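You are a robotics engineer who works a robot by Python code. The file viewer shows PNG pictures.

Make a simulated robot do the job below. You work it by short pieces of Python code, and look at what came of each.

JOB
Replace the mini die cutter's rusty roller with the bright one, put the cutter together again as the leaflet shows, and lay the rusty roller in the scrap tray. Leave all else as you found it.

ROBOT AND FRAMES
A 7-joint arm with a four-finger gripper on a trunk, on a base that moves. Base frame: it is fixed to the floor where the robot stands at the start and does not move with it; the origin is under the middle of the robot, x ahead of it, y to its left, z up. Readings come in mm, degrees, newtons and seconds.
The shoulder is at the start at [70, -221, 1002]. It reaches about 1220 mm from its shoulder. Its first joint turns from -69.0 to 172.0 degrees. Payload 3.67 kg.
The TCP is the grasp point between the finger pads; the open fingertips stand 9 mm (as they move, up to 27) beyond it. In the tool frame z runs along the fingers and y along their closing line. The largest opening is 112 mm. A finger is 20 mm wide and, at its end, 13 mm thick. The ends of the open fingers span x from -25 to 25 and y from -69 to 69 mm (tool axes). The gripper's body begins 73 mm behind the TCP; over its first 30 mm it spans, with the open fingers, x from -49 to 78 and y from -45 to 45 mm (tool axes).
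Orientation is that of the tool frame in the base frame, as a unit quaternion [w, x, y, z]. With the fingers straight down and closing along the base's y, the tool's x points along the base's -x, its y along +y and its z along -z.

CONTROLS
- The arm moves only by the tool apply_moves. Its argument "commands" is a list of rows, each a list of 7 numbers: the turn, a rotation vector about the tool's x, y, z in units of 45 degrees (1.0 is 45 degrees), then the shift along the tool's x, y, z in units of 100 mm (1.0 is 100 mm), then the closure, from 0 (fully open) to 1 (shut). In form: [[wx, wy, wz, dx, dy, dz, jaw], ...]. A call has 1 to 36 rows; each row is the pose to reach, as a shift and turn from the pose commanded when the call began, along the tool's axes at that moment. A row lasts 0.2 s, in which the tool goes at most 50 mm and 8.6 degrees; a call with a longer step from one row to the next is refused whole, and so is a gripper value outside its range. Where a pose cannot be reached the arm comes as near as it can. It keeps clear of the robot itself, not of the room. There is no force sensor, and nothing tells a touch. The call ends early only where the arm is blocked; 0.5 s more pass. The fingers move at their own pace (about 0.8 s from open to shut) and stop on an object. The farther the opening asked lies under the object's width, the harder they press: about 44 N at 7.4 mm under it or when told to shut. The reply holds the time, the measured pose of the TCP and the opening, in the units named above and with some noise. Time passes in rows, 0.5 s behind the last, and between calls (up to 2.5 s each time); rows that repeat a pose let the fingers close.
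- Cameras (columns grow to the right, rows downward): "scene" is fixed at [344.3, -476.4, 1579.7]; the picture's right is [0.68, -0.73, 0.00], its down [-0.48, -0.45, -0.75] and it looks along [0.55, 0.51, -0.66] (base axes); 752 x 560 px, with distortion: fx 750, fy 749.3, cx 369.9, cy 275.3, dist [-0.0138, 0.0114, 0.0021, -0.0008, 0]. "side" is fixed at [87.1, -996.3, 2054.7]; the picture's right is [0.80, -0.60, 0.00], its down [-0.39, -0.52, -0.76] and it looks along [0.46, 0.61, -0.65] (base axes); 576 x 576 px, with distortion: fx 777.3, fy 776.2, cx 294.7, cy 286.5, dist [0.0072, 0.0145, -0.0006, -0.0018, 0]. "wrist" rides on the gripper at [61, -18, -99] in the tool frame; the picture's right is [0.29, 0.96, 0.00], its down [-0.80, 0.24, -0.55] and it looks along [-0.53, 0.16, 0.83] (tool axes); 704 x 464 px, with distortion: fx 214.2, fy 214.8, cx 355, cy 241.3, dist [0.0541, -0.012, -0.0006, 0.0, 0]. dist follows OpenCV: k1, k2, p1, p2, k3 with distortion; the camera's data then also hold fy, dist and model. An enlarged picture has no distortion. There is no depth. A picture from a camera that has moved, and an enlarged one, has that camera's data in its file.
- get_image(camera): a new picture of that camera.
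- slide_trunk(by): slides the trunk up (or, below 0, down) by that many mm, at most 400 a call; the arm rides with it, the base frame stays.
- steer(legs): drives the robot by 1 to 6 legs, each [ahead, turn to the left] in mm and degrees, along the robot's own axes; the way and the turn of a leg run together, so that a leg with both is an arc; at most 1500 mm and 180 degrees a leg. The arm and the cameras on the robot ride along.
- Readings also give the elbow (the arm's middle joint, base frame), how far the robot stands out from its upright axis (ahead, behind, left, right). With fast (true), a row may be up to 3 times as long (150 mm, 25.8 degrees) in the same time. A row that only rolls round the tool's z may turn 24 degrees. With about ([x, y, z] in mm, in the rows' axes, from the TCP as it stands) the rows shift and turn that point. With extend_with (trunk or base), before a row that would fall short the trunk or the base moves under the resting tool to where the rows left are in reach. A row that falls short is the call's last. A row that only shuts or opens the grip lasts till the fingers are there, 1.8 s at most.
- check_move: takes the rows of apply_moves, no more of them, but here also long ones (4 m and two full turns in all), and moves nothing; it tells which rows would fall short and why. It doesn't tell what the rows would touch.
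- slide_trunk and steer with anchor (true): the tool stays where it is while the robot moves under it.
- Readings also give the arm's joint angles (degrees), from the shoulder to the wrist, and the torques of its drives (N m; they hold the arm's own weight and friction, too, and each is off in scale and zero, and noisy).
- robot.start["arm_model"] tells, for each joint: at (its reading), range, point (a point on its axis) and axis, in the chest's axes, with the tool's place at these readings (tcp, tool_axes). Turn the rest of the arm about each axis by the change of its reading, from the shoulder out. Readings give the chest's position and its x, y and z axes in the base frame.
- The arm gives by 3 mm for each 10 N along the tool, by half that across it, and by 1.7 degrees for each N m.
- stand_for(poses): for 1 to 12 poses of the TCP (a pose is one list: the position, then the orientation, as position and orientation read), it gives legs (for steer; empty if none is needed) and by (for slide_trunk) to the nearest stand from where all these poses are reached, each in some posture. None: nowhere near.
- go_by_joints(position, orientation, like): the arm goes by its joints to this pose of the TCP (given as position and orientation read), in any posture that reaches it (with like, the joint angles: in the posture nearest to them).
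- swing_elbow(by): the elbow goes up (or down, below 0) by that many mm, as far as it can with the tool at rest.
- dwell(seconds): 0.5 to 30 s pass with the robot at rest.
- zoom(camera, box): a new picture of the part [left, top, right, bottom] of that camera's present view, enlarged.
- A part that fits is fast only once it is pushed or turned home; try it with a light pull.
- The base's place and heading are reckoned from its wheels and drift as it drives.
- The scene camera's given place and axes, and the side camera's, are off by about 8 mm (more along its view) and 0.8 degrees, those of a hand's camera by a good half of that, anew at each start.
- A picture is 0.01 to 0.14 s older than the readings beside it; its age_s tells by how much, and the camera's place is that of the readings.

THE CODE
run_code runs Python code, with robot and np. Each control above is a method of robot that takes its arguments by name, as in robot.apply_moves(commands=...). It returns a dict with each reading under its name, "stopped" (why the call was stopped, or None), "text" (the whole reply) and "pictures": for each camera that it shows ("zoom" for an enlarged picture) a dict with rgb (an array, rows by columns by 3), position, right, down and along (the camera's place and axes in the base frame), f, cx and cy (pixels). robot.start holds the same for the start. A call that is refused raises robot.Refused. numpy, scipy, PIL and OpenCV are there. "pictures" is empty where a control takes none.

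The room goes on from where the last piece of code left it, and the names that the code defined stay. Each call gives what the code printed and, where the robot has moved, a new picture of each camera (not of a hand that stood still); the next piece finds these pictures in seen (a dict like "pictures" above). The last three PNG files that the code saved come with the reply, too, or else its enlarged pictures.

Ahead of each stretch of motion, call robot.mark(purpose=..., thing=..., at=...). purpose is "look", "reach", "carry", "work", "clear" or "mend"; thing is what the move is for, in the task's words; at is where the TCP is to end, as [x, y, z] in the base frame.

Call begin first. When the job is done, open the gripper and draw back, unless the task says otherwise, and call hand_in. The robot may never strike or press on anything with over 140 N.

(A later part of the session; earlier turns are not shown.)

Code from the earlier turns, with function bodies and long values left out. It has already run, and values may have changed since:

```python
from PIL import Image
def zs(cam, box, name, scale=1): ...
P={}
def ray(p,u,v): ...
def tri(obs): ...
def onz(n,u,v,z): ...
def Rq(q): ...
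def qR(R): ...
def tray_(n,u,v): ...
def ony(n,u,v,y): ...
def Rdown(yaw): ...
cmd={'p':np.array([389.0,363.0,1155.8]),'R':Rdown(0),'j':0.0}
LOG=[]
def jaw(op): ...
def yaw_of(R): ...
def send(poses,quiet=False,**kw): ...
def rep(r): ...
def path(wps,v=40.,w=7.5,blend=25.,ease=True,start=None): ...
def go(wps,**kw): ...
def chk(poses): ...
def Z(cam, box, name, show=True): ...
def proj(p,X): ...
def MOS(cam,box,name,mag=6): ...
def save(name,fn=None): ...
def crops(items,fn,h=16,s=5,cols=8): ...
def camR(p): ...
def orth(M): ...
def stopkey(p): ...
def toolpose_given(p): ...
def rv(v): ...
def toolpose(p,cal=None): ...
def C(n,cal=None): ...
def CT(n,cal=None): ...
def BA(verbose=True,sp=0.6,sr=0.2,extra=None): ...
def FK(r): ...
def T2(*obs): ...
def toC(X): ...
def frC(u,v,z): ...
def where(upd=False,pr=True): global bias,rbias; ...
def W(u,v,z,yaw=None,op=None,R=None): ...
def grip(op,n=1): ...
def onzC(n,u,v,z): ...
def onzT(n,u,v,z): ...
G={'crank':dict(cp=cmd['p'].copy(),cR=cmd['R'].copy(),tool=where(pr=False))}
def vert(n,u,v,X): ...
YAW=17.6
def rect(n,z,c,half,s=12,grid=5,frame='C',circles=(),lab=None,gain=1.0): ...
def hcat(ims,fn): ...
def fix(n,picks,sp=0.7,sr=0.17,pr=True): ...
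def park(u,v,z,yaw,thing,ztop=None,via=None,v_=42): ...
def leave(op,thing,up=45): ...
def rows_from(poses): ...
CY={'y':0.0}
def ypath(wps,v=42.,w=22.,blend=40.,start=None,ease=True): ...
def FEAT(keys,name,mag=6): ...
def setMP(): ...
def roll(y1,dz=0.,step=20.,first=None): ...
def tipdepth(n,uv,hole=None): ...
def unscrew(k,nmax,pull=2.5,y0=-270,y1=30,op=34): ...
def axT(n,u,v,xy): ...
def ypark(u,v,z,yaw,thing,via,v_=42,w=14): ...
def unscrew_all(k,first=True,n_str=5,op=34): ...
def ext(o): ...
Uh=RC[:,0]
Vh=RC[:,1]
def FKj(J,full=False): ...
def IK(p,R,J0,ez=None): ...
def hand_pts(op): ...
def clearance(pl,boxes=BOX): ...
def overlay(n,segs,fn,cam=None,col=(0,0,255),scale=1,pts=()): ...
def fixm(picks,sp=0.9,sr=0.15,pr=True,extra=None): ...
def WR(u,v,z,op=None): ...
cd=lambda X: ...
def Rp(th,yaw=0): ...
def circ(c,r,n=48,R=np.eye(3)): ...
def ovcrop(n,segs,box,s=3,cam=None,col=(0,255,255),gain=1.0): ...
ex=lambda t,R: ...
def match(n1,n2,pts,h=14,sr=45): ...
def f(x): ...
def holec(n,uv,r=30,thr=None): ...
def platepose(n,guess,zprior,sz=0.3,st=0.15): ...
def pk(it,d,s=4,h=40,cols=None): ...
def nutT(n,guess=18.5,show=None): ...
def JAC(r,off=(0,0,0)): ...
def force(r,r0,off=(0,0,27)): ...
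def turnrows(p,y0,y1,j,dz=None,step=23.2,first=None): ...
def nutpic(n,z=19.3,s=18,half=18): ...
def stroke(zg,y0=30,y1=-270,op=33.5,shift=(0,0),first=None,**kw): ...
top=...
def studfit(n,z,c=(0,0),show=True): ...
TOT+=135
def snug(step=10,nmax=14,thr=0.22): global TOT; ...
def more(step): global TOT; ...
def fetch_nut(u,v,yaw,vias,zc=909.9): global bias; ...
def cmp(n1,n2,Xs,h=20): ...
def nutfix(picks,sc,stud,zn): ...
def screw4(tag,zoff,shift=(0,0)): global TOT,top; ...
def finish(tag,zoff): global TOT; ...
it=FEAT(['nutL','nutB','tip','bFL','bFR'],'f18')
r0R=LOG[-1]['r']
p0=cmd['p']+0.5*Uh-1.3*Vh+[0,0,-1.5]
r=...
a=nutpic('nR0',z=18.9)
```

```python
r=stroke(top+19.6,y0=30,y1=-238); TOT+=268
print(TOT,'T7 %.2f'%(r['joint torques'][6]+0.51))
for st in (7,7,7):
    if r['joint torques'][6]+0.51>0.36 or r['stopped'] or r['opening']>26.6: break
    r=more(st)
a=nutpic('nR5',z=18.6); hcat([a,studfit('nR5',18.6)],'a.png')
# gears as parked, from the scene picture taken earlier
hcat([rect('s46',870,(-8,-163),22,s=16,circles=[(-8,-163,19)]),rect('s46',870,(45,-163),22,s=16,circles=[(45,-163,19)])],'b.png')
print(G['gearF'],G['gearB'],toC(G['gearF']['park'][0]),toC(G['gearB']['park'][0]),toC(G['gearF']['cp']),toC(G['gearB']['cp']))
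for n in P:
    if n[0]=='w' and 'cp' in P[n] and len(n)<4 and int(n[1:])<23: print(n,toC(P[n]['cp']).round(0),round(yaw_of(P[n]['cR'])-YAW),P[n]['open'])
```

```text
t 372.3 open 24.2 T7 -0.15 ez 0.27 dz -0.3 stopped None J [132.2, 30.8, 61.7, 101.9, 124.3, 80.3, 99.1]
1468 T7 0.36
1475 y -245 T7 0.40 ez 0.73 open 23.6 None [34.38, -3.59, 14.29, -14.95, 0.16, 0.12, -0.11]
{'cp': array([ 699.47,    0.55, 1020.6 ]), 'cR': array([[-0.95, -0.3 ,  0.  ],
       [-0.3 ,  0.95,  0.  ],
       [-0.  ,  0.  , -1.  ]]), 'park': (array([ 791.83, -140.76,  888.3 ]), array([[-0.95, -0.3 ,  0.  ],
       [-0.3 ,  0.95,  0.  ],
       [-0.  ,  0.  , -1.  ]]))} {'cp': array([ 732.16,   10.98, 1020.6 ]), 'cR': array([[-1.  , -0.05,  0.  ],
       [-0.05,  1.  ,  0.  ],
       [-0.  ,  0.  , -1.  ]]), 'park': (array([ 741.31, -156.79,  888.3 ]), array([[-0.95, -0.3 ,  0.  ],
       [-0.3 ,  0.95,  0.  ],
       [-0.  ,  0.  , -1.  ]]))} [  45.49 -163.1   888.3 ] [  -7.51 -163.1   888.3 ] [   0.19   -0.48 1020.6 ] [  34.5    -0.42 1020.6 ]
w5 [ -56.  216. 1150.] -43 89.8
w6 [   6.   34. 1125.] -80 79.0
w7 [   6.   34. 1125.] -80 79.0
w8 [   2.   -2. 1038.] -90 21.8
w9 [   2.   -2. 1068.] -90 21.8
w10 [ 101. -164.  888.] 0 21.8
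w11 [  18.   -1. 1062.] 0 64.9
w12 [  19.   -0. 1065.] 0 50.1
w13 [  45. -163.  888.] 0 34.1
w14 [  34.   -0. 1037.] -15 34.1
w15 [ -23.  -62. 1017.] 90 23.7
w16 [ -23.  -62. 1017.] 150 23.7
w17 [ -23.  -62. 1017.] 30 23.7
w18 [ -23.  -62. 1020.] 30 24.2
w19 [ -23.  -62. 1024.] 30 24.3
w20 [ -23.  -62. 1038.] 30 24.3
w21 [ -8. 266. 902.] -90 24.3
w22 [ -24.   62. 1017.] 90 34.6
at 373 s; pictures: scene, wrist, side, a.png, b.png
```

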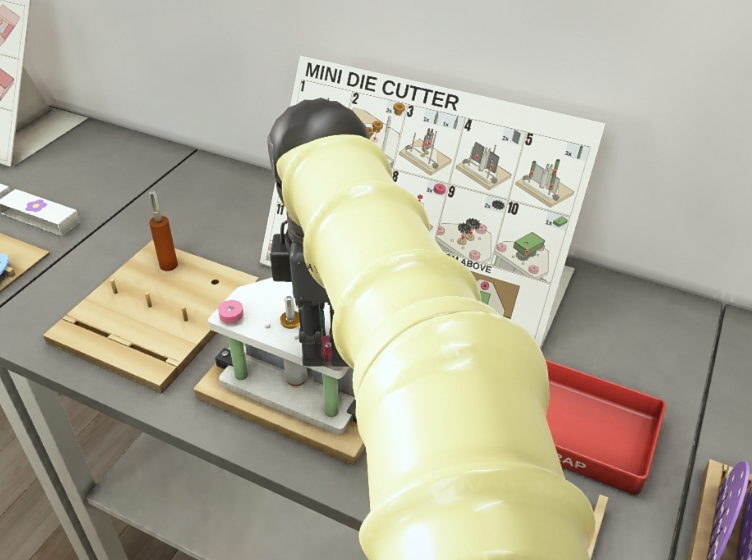

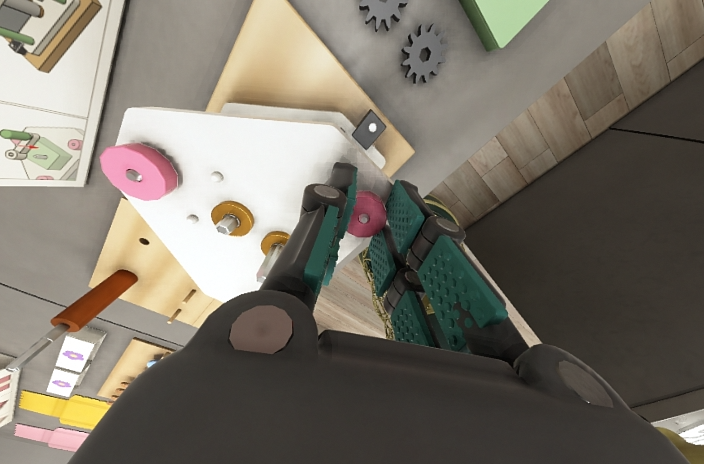

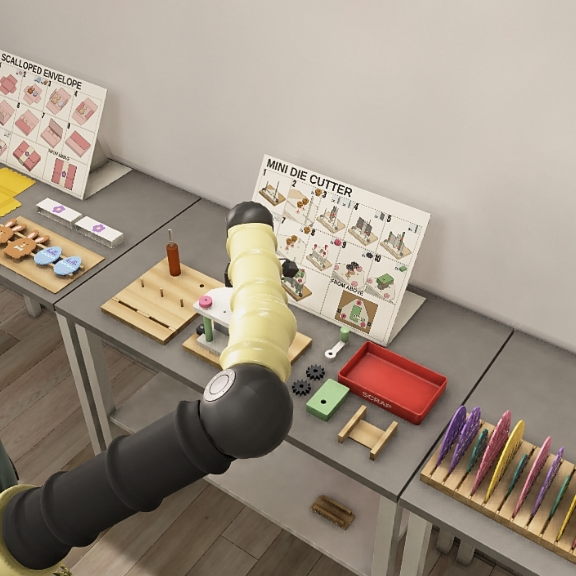

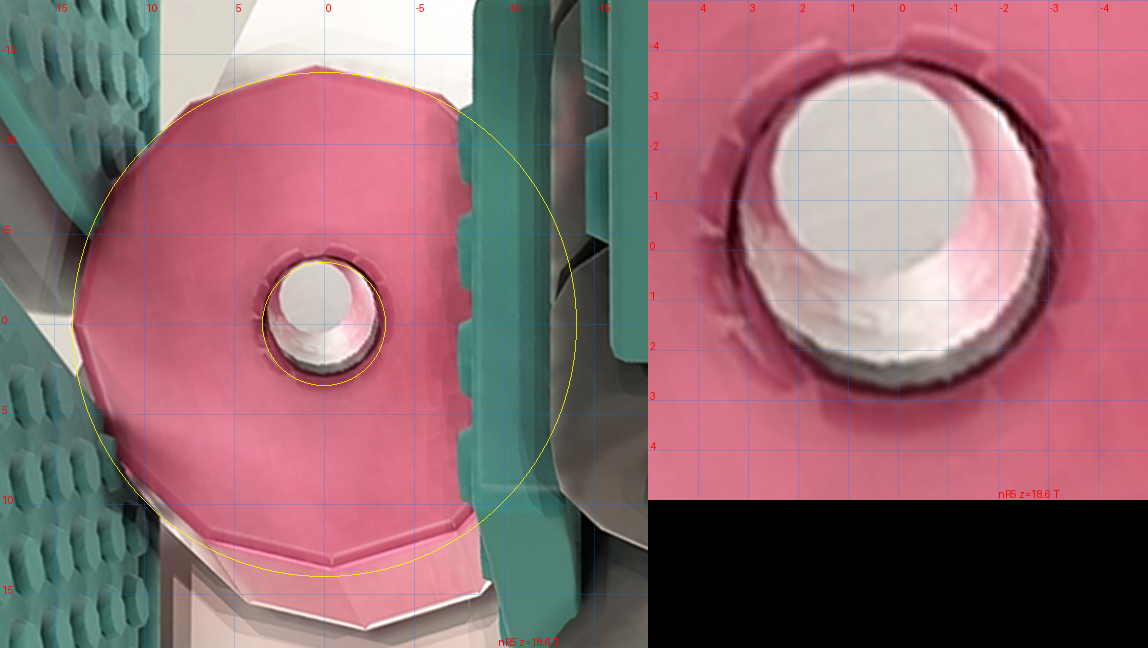

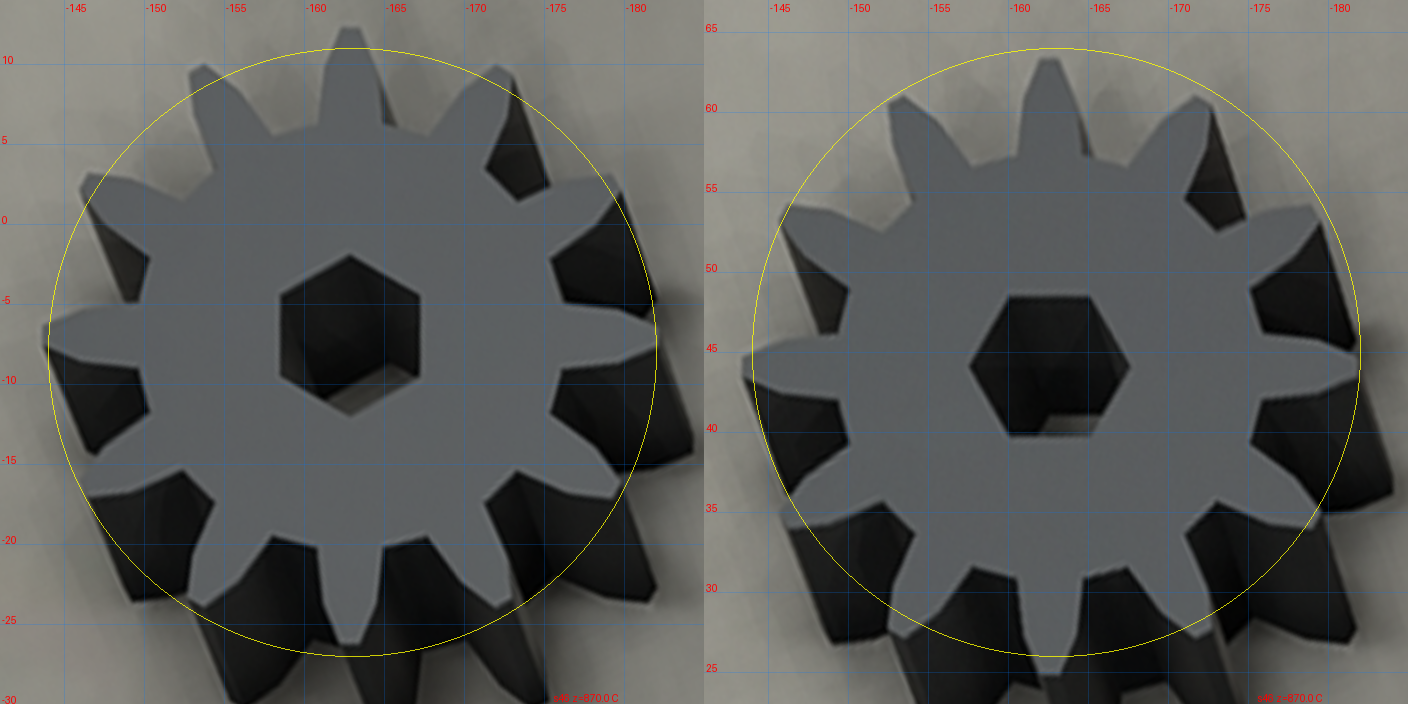

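```python
robot.mark(purpose='clear',thing='nut',at=[float(x) for x in cmd['p']+[0,0,24]])
pa=grip(33.5); pa+=path([(cmd['p']+[0,0,24],None,None)],v=24,start=pa[0],ease=False)
bias=np.array([-1.3,-0.1,-1.5])
pb=ypath([(-20,-105,1052,-185,38),(-8,-160,1005,-60,44),(-7.2,-163,945,0,44),(-7.2,-163,915,0,44)],v=42,w=22,blend=40,start=(pa[-1],CY['y']))
print(len(pb),clearance(pb)); t=chk(pa+pb); assert 'every row' in t,t
r=send(pa,quiet=True)
robot.mark(purpose='reach',thing='gear',at=[float(x) for x in frC(-7.2,-163,888.6)])
r=send(pb,fast=True); CY['y']=0
MOS('wrist',[315,160,415,255],'w72'); t,R=toolpose(P['w72']); print(toC(t))
cg=[(0,0,19.3),(0,0,5)]
rect('w72',45,(0,0),(23,23),s=16,frame='T',circles=cg).save('a.png')
MOS('scene',[205,255,370,385],'s72'); save('s72')
hcat([rect('s72',1023.3,(0,0),7,s=40,grid=1,circles=[(0,0,3.3)]),rect('s72',1003.4,(34,0),7,s=40,grid=1,circles=[(34,0,3.3)])],'b.png')
```

```text
13 {'cutter': (6.4, 4), 'shaft': (28.5, 0), 'table': (28.0, 12), 'board': (18.0, 12), 'oldroller': (317.8, 0)}
t 377.0 cmd [ 742.87 -156.5   916.5 ] yaw 17.6 | err [-3.17 -0.5  -0.9 ] rot [ 0.02 -0.11  0.01] open 43.6 j 0.607
   J [105.5, 42.9, 84.6, 102.0, 102.2, 92.7, -138.7] T [38.87, -2.43, 19.29, -7.13, 0.4, -0.07, -0.47] elbow [460.1, -549.6, 1108.2]
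[ -10.25 -162.11  915.18]
at 377 s; pictures: scene, wrist, side, a.png, s72.png, b.png
```

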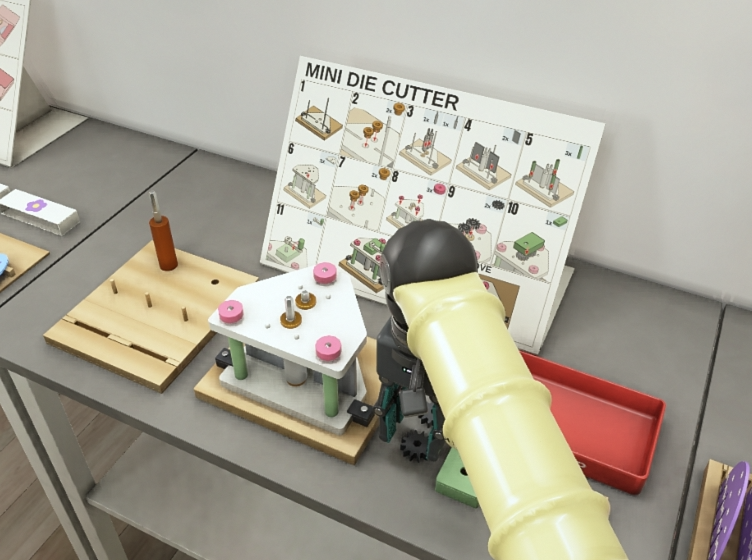

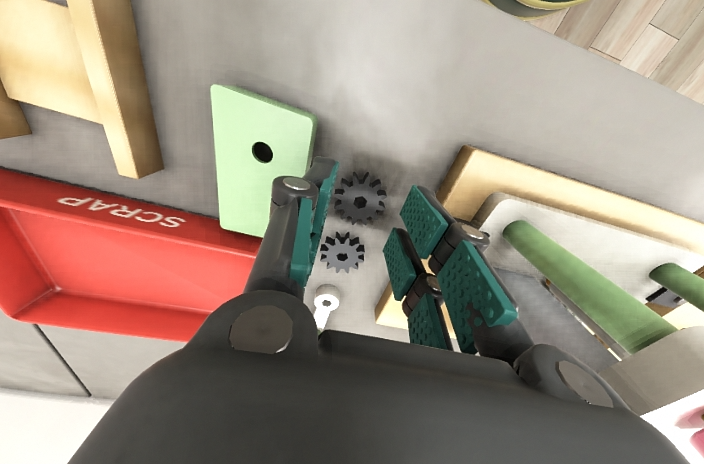

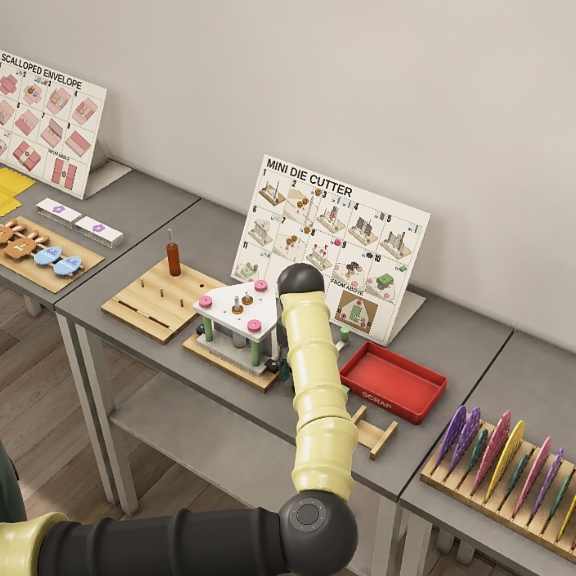

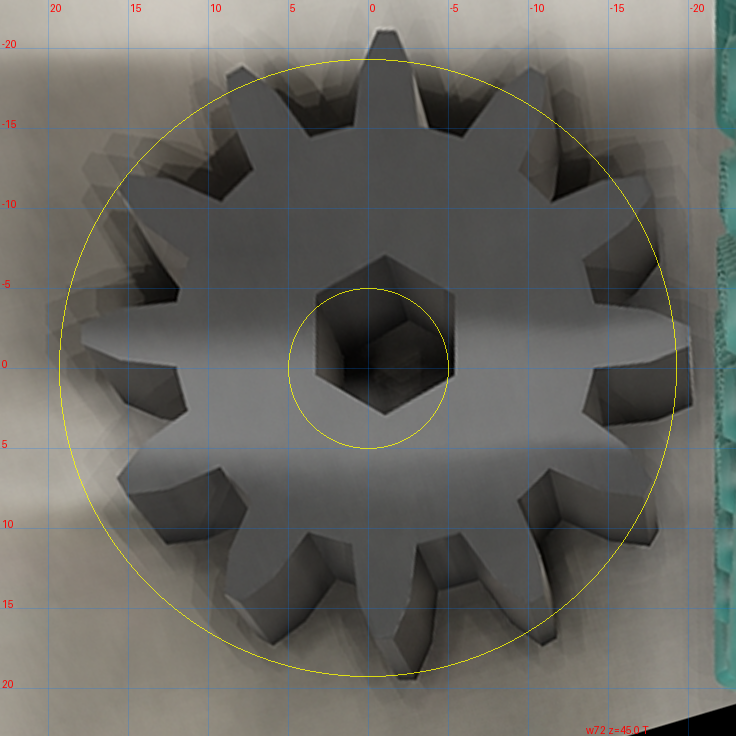

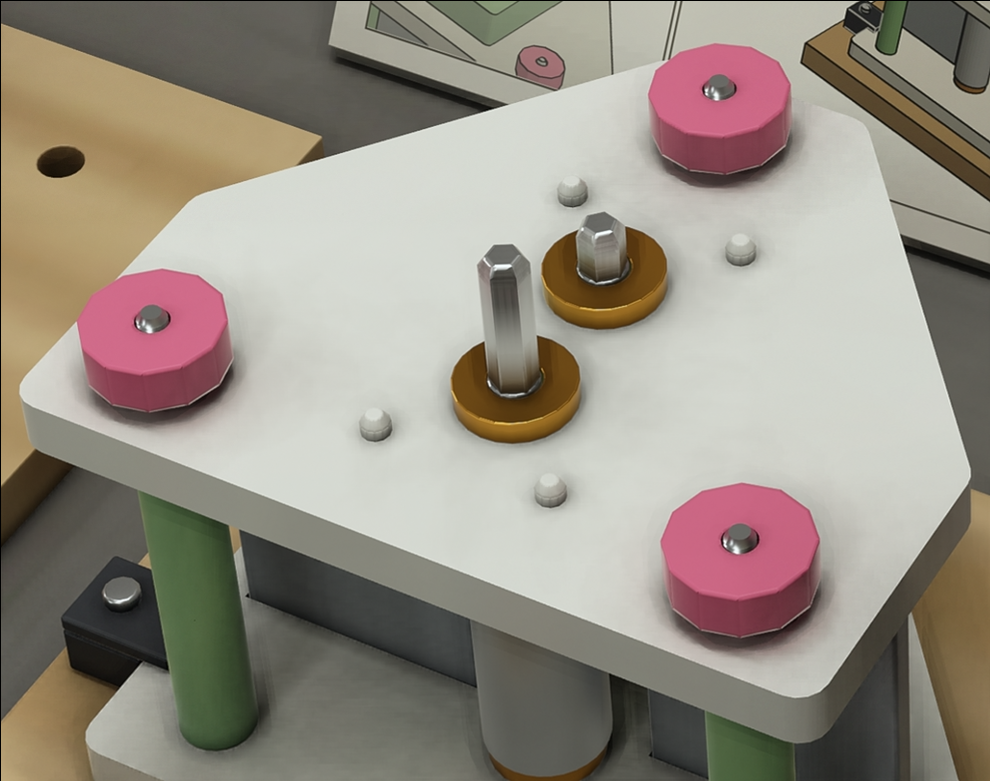

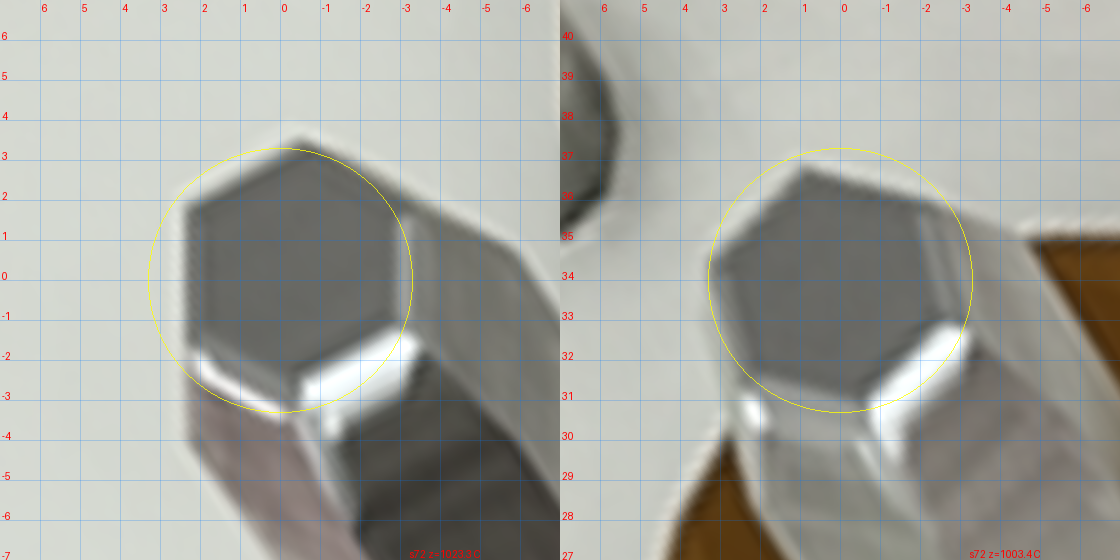

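```python
XS=[('nutL',frC(-24,62,1001)),('nutR',frC(-24,-62,1001)),('nutB',frC(80,0,1001)),('bushF',frC(-10,-5,990)),('bushB',frC(28,-10,990)),('pegFL',frC(-18.6,18.6,991))]
print(cmp('s72','s14',XS,h=30))
p=cmd['p']+2.0*Uh-1.0*Vh+[0,0,-26.6]
pl=path([(p+[0,0,16],None,None),(p,None,None)],v=10,blend=5)
r=send(pl+[(p,cmd['R'],jaw(26))])
MOS('wrist',[310,165,425,270],'w73'); t,R=toolpose(P['w73']); print(toC(t))
hcat([rect('w73',18.6,(0,0),(23,23),s=16,frame='T',circles=cg),rect('w14',18.6,(0,0),(23,23),s=16,frame='T',circles=cg)],'a.png')
hcat([Image.fromarray(P['s14']['rgb'])],'b.png')
```

```text
[('nutL', [0.0, 0.0], np.float64(1.0)), ('nutR', [-0.0, 0.0], np.float64(1.0)), ('nutB', [0.0, 0.0], np.float64(1.0)), ('bushF', [3.8, 1.0], np.float64(1.0)), ('bushB', [1.7, 0.0], np.float64(0.97)), ('pegFL', [2.9, 0.5], np.float64(0.99))]
t 379.2 cmd [ 745.08 -156.85  889.9 ] yaw 17.6 | err [-0.28 -0.95  0.6 ] rot [ 0.1   0.13 -0.11] open 34.0 j 0.768
   J [104.2, 43.0, 83.4, 102.1, 100.8, 90.9, -138.8] T [38.44, -2.76, 18.78, -7.17, 0.21, -0.19, -0.47] elbow [461.5, -551.5, 1098.0]
[  -6.62 -165.28  890.84]
at 379 s; pictures: scene, wrist, side, a.png, b.png
```

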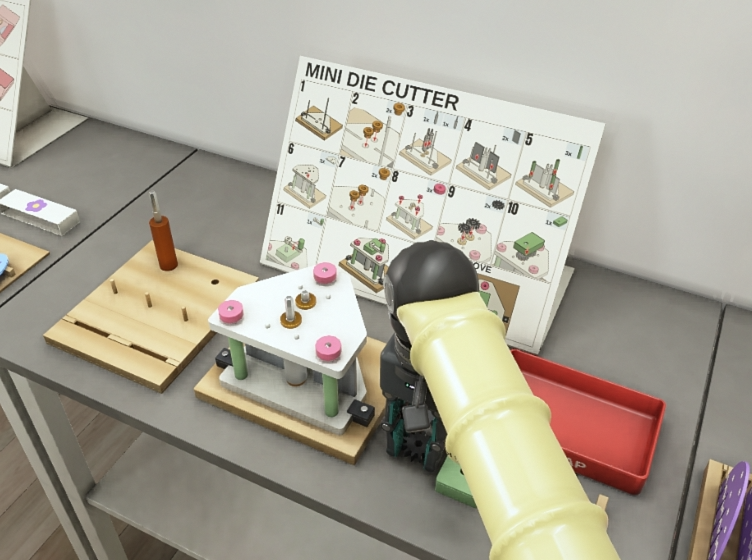

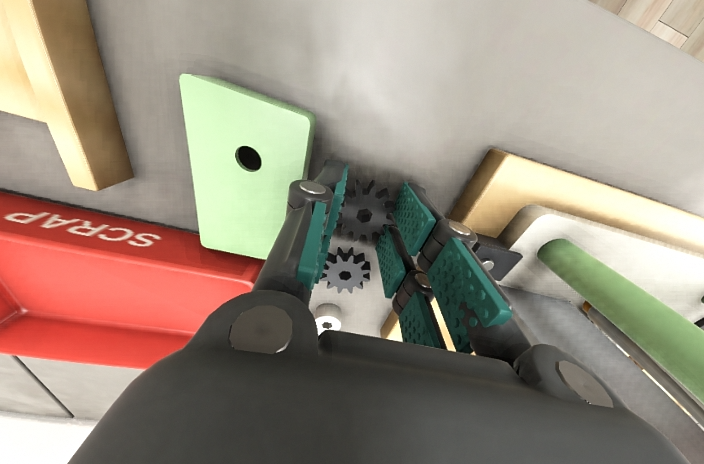

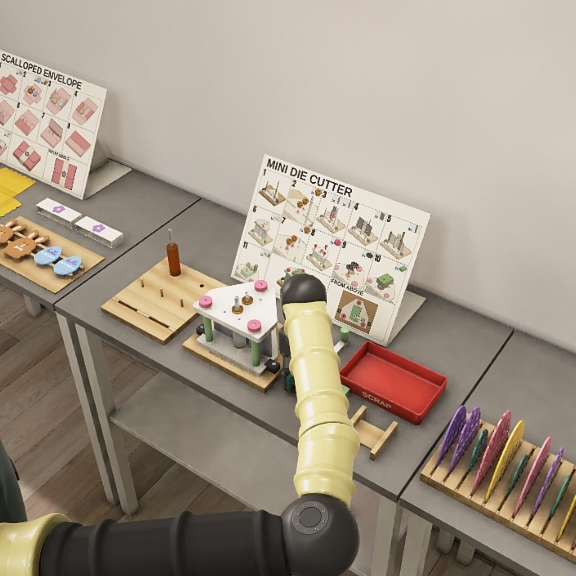

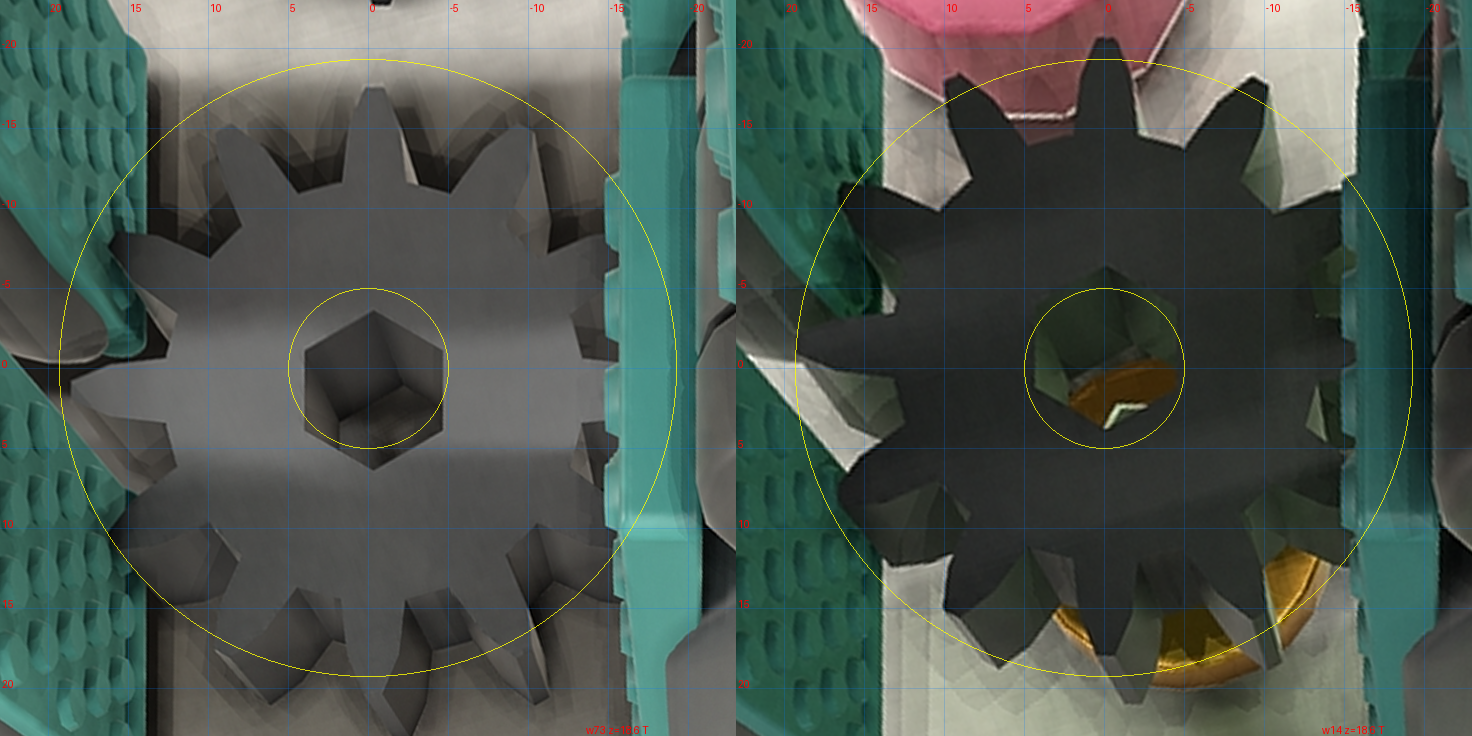

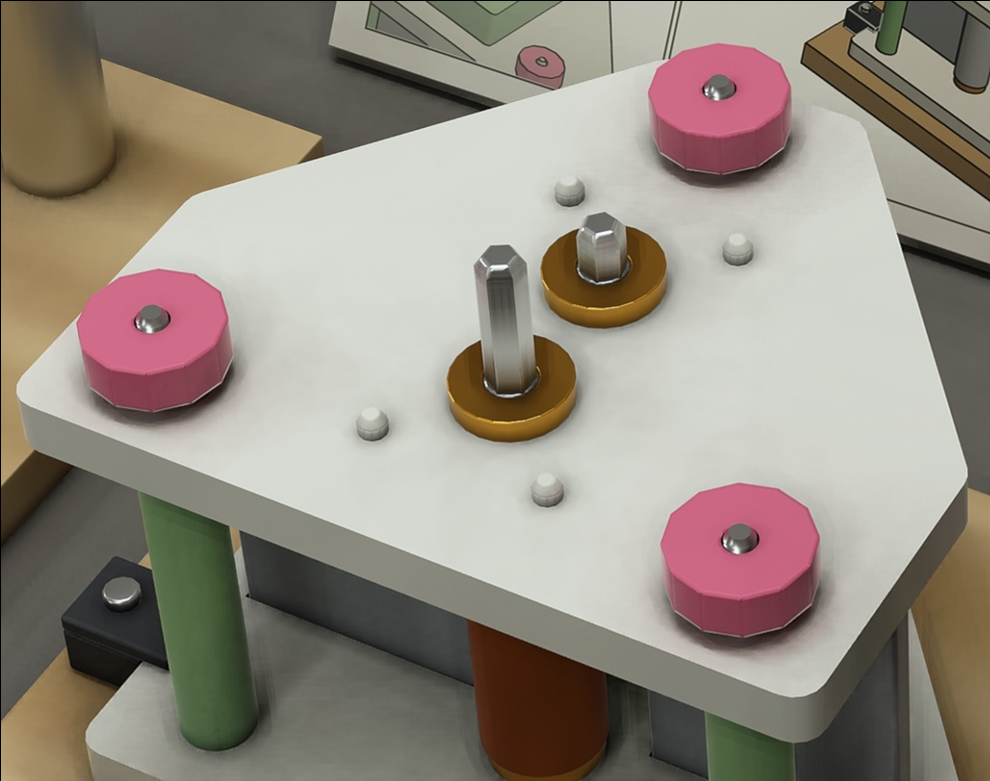

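```python
bias=np.array([-1.5,0.4,-1.5])
pl=ypath([(-7,-163,935,0,None),(0,-150,1035,-3,None),(32,-45,1068,-12,None),(34.5,0,1064,-15,None),(34.5,0,1036.5,-15,None)],v=42,w=7.5,blend=35)
cl=clearance(pl[:-1]); print(cl); t=chk(pl); assert 'every row' in t and cl['cutter'][0]>10
robot.mark(purpose='carry',thing='gear',at=[float(x) for x in frC(34.5,0,1022)])
r=send(pl); CY['y']=-15
it=FEAT(['nutL','nutR','nutB','tip'],'f19')
crops(it,'a.png',h=64,s=3,cols=5)
MOS('wrist',[310,165,425,270],'w74')
rect('w74',20,(0,0),(23,23),s=16,frame='T',circles=cg).save('b.png')
```

```text
{'cutter': (16.3, 4), 'shaft': (4.1, 7), 'table': (24.4, 0), 'board': (27.2, 0), 'oldroller': (251.4, 7)}
t 381.5 cmd [ 733.54   10.98 1038.  ] yaw 2.6 | err [-1.04 -0.48  0.5 ] rot [0.11 0.12 0.04] open 34.0 j 0.768
   J [113.4, 25.7, 87.0, 92.0, 111.5, 96.3, -115.5] T [41.09, 0.22, 18.41, -10.74, 0.32, -0.09, -0.55] elbow [515.1, -413.3, 1193.5]
at 381 s; pictures: scene, wrist, side, a.png, b.png
```

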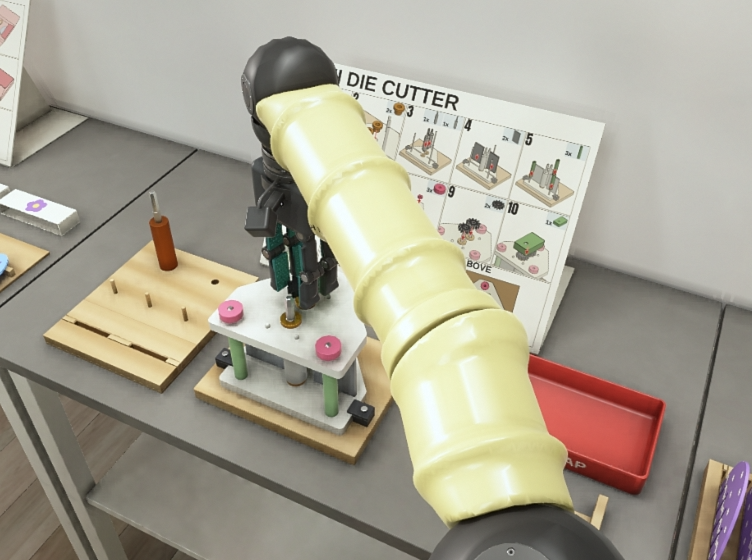

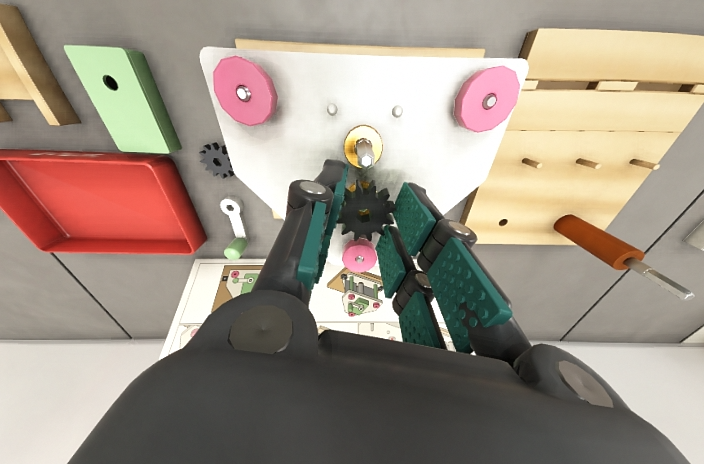

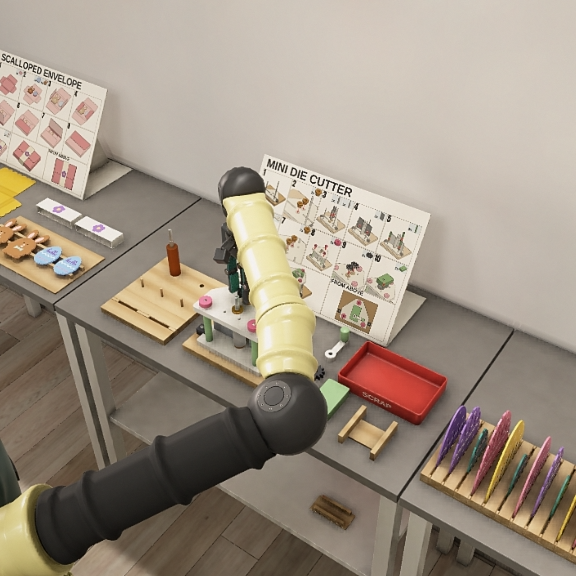

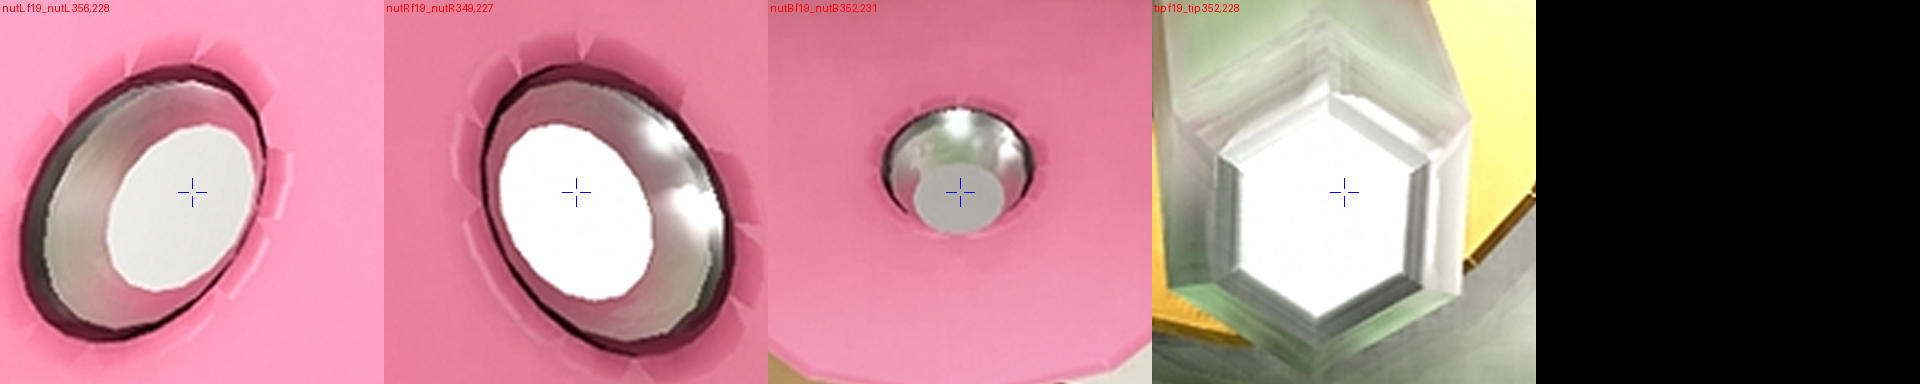

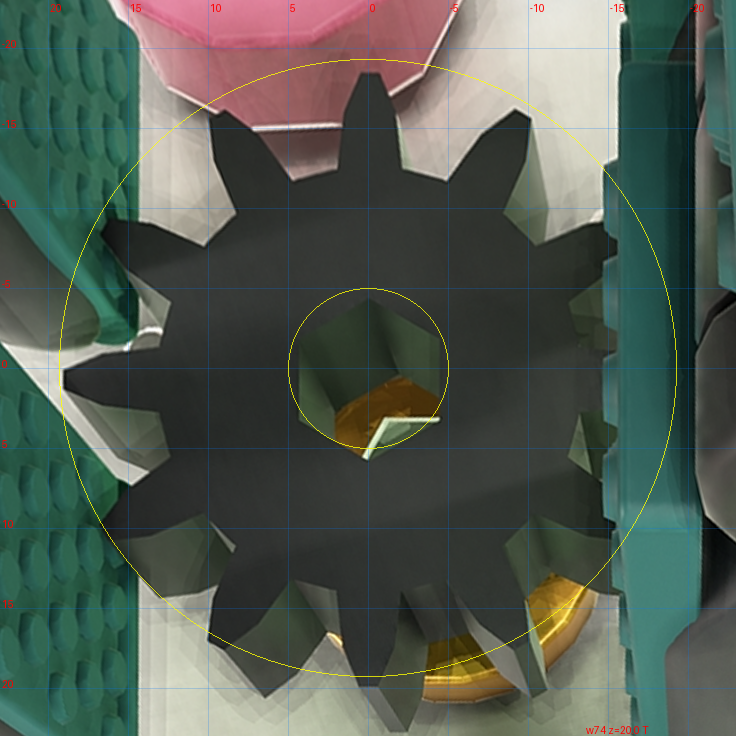

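```python
t,R=fixm(pk(it,{'nutL':(181,208),'nutR':(577,212),'nutB':(959,198)},s=3,h=64))
print('gear bottom',toC(t+R@np.array([0.65,-0.05,30])))
a=rect('f19_tip',1023.3,(0,0),7,s=40,grid=1,circles=[(0,0,3.3)])
b=rect('w74',1003.4,(34,0),7,s=40,grid=1,circles=[(34,0,3.3)])
hcat([a,b],'a.png')
rect('s11',1002,(17,0),(40,24),s=14,gain=1.6).save('b.png')
```

```text
fix corr [-0.4  -0.02  0.04 -0.   -0.   -0.03] res [-0.   0.  -0.  -0.1  0.1  0. ] 
   tool C [  33.85    0.29 1037.48] rot dev C [0.2  0.15 0.05] dev [-2.2   0.48 -0.52]
gear bottom [  33.13    0.51 1007.49]
at 381 s; pictures: a.png, b.png
```

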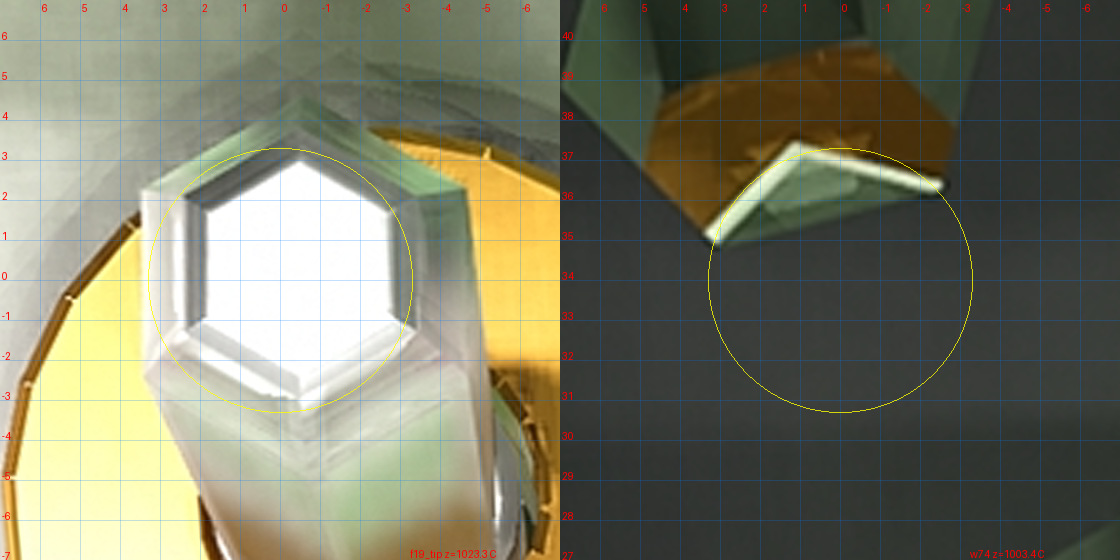

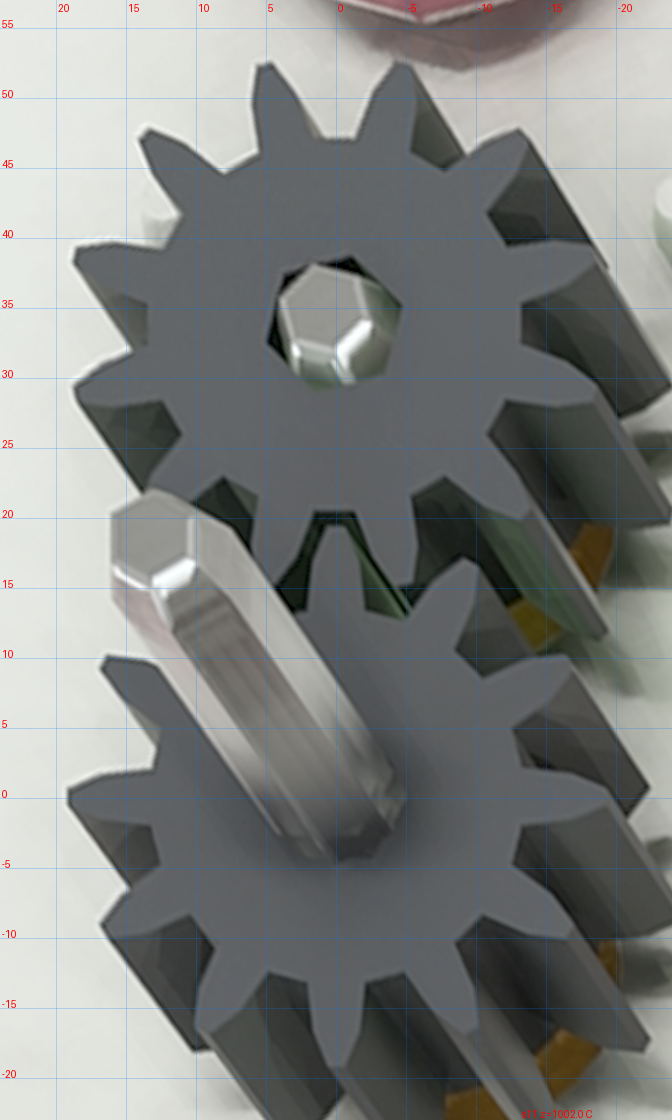

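```python
r0=LOG[-1]['r']
p0=cmd['p']+0.8*Uh-0.3*Vh+[0,0,-2]
r=send(path([(p0,None,None)],v=2.5,ease=False)+path([(p0+[0,0,-7],None,None)],v=3.5,start=(p0,cmd['R'],cmd['j']),ease=False))
F=force(r,r0); print(F)
if F[0][2]<4:
    robot.mark(purpose='work',thing='gear',at=[float(x) for x in frC(34.5,0,1022)])
    r=send(path([(cmd['p']+[0,0,-8.8],None,None)],v=3,ease=False)); print(force(r,r0))
MOS('wrist',[310,165,425,270],'w75')
rect('w75',20,(0,0),(23,23),s=16,frame='T',circles=cg,gain=1.4).save('b.png')
it=FEAT(['nutL','nutR','nutB'],'f20')
crops(it,'a.png',h=64,s=3,cols=5)
```

```text
t 382.3 cmd [ 734.39   10.94 1029.  ] yaw 2.6 | err [-1.69 -1.44 -0.6 ] rot [0.11 0.12 0.04] open 34.0 j 0.768
   J [112.9, 25.8, 86.7, 92.4, 111.0, 95.8, -115.5] T [40.79, 1.29, 18.32, -10.19, 0.17, -0.23, -0.5] elbow [517.2, -415.3, 1188.4]
(array([-0.7,  0.1,  0.4]), array([ 0.1, -2.5, -0.4, -2.1,  0. ,  0.8, -1. ]))
t 383.2 cmd [ 734.39   10.94 1020.2 ] yaw 2.6 | err [-0.89 -0.34  1.9 ] rot [0.11 0.   0.04] open 34.0 j 0.768
   J [112.6, 25.8, 86.5, 92.7, 110.7, 95.3, -115.4] T [37.49, -1.83, 14.89, -9.26, 0.35, -0.65, -0.59] elbow [517.9, -414.1, 1188.2]
(array([-1.3, -1.8,  7.1]), array([-2.4,  0.6,  1.9, -0.8,  0.2,  0.1,  0.8]))
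at 383 s; pictures: scene, wrist, side, b.png, a.png
```

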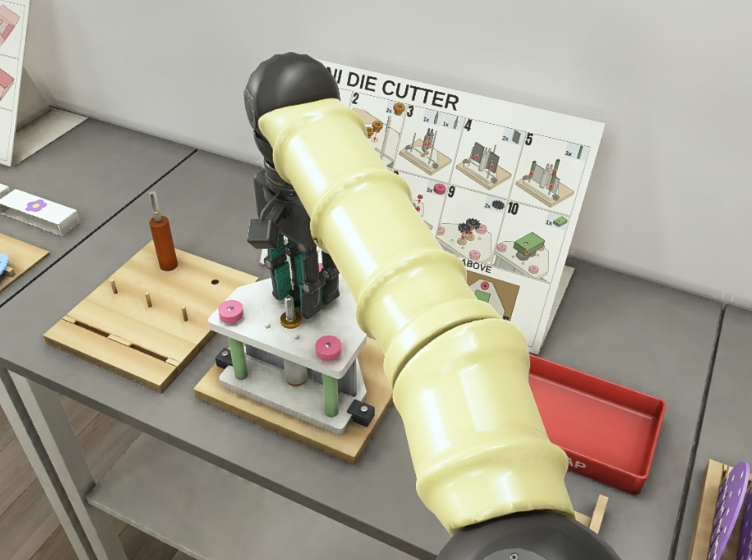

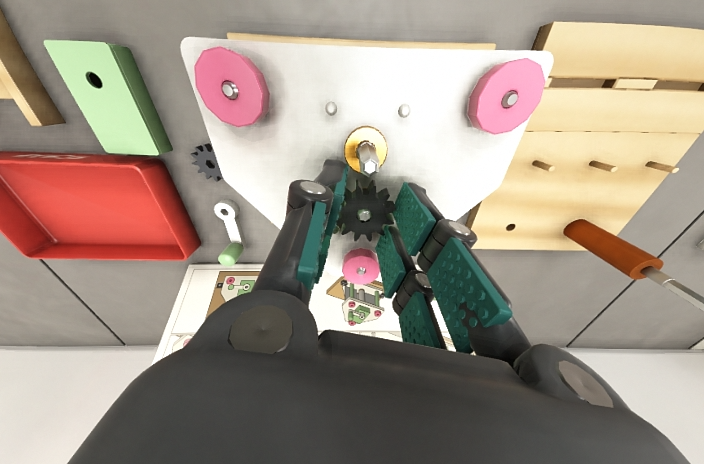

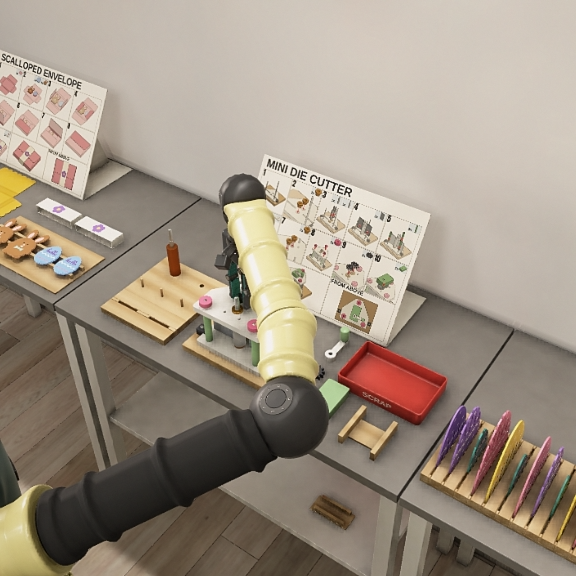

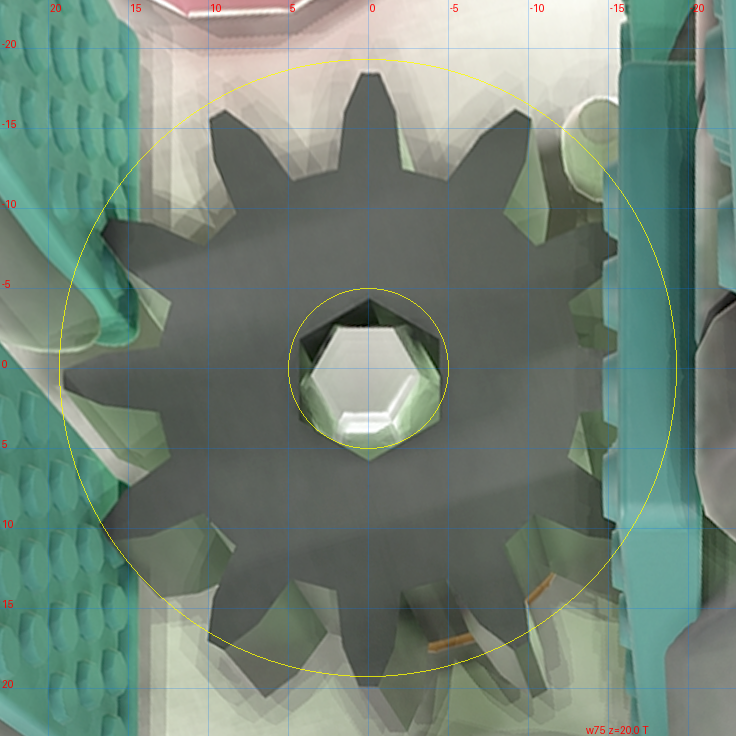

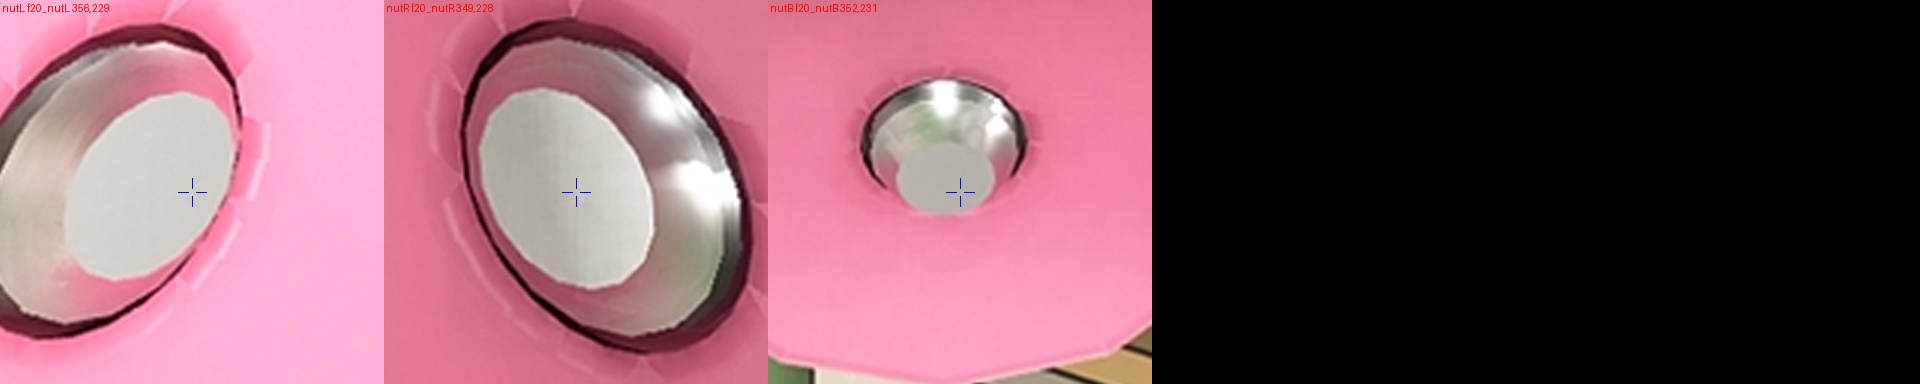

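```python
t,R=fixm(pk(it,{'nutL':(150,186),'nutR':(566,189),'nutB':(945,178)},s=3,h=64))
print('gear bottom',toC(t+R@np.array([0.65,-0.05,30])))
robot.mark(purpose='clear',thing='gear',at=[float(x) for x in cmd['p']+[0,0,30]])
pa=[(cmd['p']+[0,0,2],cmd['R'],jaw(38)),(cmd['p']+[0,0,2.5],cmd['R'],jaw(43))]; pa+=path([(cmd['p']+[0,0,28],None,None)],v=26,start=pa[-1],ease=False)
bias=np.array([-1.4,-0.3,-0.8])
pb=ypath([(37,-25,1058,-13,44),(43.8,-150,1045,-2,44),(43.8,-162.7,985,0,44),(43.8,-162.7,915,0,44)],v=42,w=7.5,blend=40,start=(pa[-1],CY['y']))
cl=clearance(pb); print(len(pb),cl); t=chk(pa+pb); assert 'every row' in t and cl['cutter'][0]>12,t
r=send(pa,quiet=True)
robot.mark(purpose='reach',thing='gear',at=[float(x) for x in frC(43.8,-162.7,889)])
r=send(pb); CY['y']=0
MOS('wrist',[315,160,415,255],'w76'); t,R=toolpose(P['w76']); print(toC(t))
rect('w76',45,(0,0),(23,23),s=16,frame='T',circles=cg).save('a.png')
MOS('scene',[205,255,370,385],'s76')
hcat([rect('s76',1002,(17,0),(40,24),s=12,gain=1.6),rect('s11',1002,(17,0),(40,24),s=12,gain=1.6)],'b.png')
```

```text
fix corr [-0.11  0.58  0.77 -0.01  0.   -0.01] res [-0.   0.1 -0.1 -0.1  0.3  0. ] 
   tool C [  34.88   -0.4  1022.45] rot dev C [0.23 0.02 0.08] dev [-1.87  0.18  2.25]
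gear bottom [ 34.22  -0.16 992.46]
8 {'cutter': (19.0, 2), 'shaft': (12.3, 0), 'table': (28.0, 7), 'board': (17.7, 7), 'oldroller': (262.4, 0)}
t 386.7 cmd [ 791.5  -140.59  915.8 ] yaw 17.6 | err [-2.3  -1.41 -1.4 ] rot [ 0.02 -0.11 -0.35] open 43.8 j 0.607
   J [104.8, 38.3, 84.1, 94.2, 101.7, 92.3, -141.8] T [41.5, -1.33, 19.1, -7.73, 0.28, -0.23, -0.49] elbow [488.5, -514.4, 1109.7]
[  42.   -162.33  915.16]
at 387 s; pictures: scene, wrist, side, a.png, b.png
```

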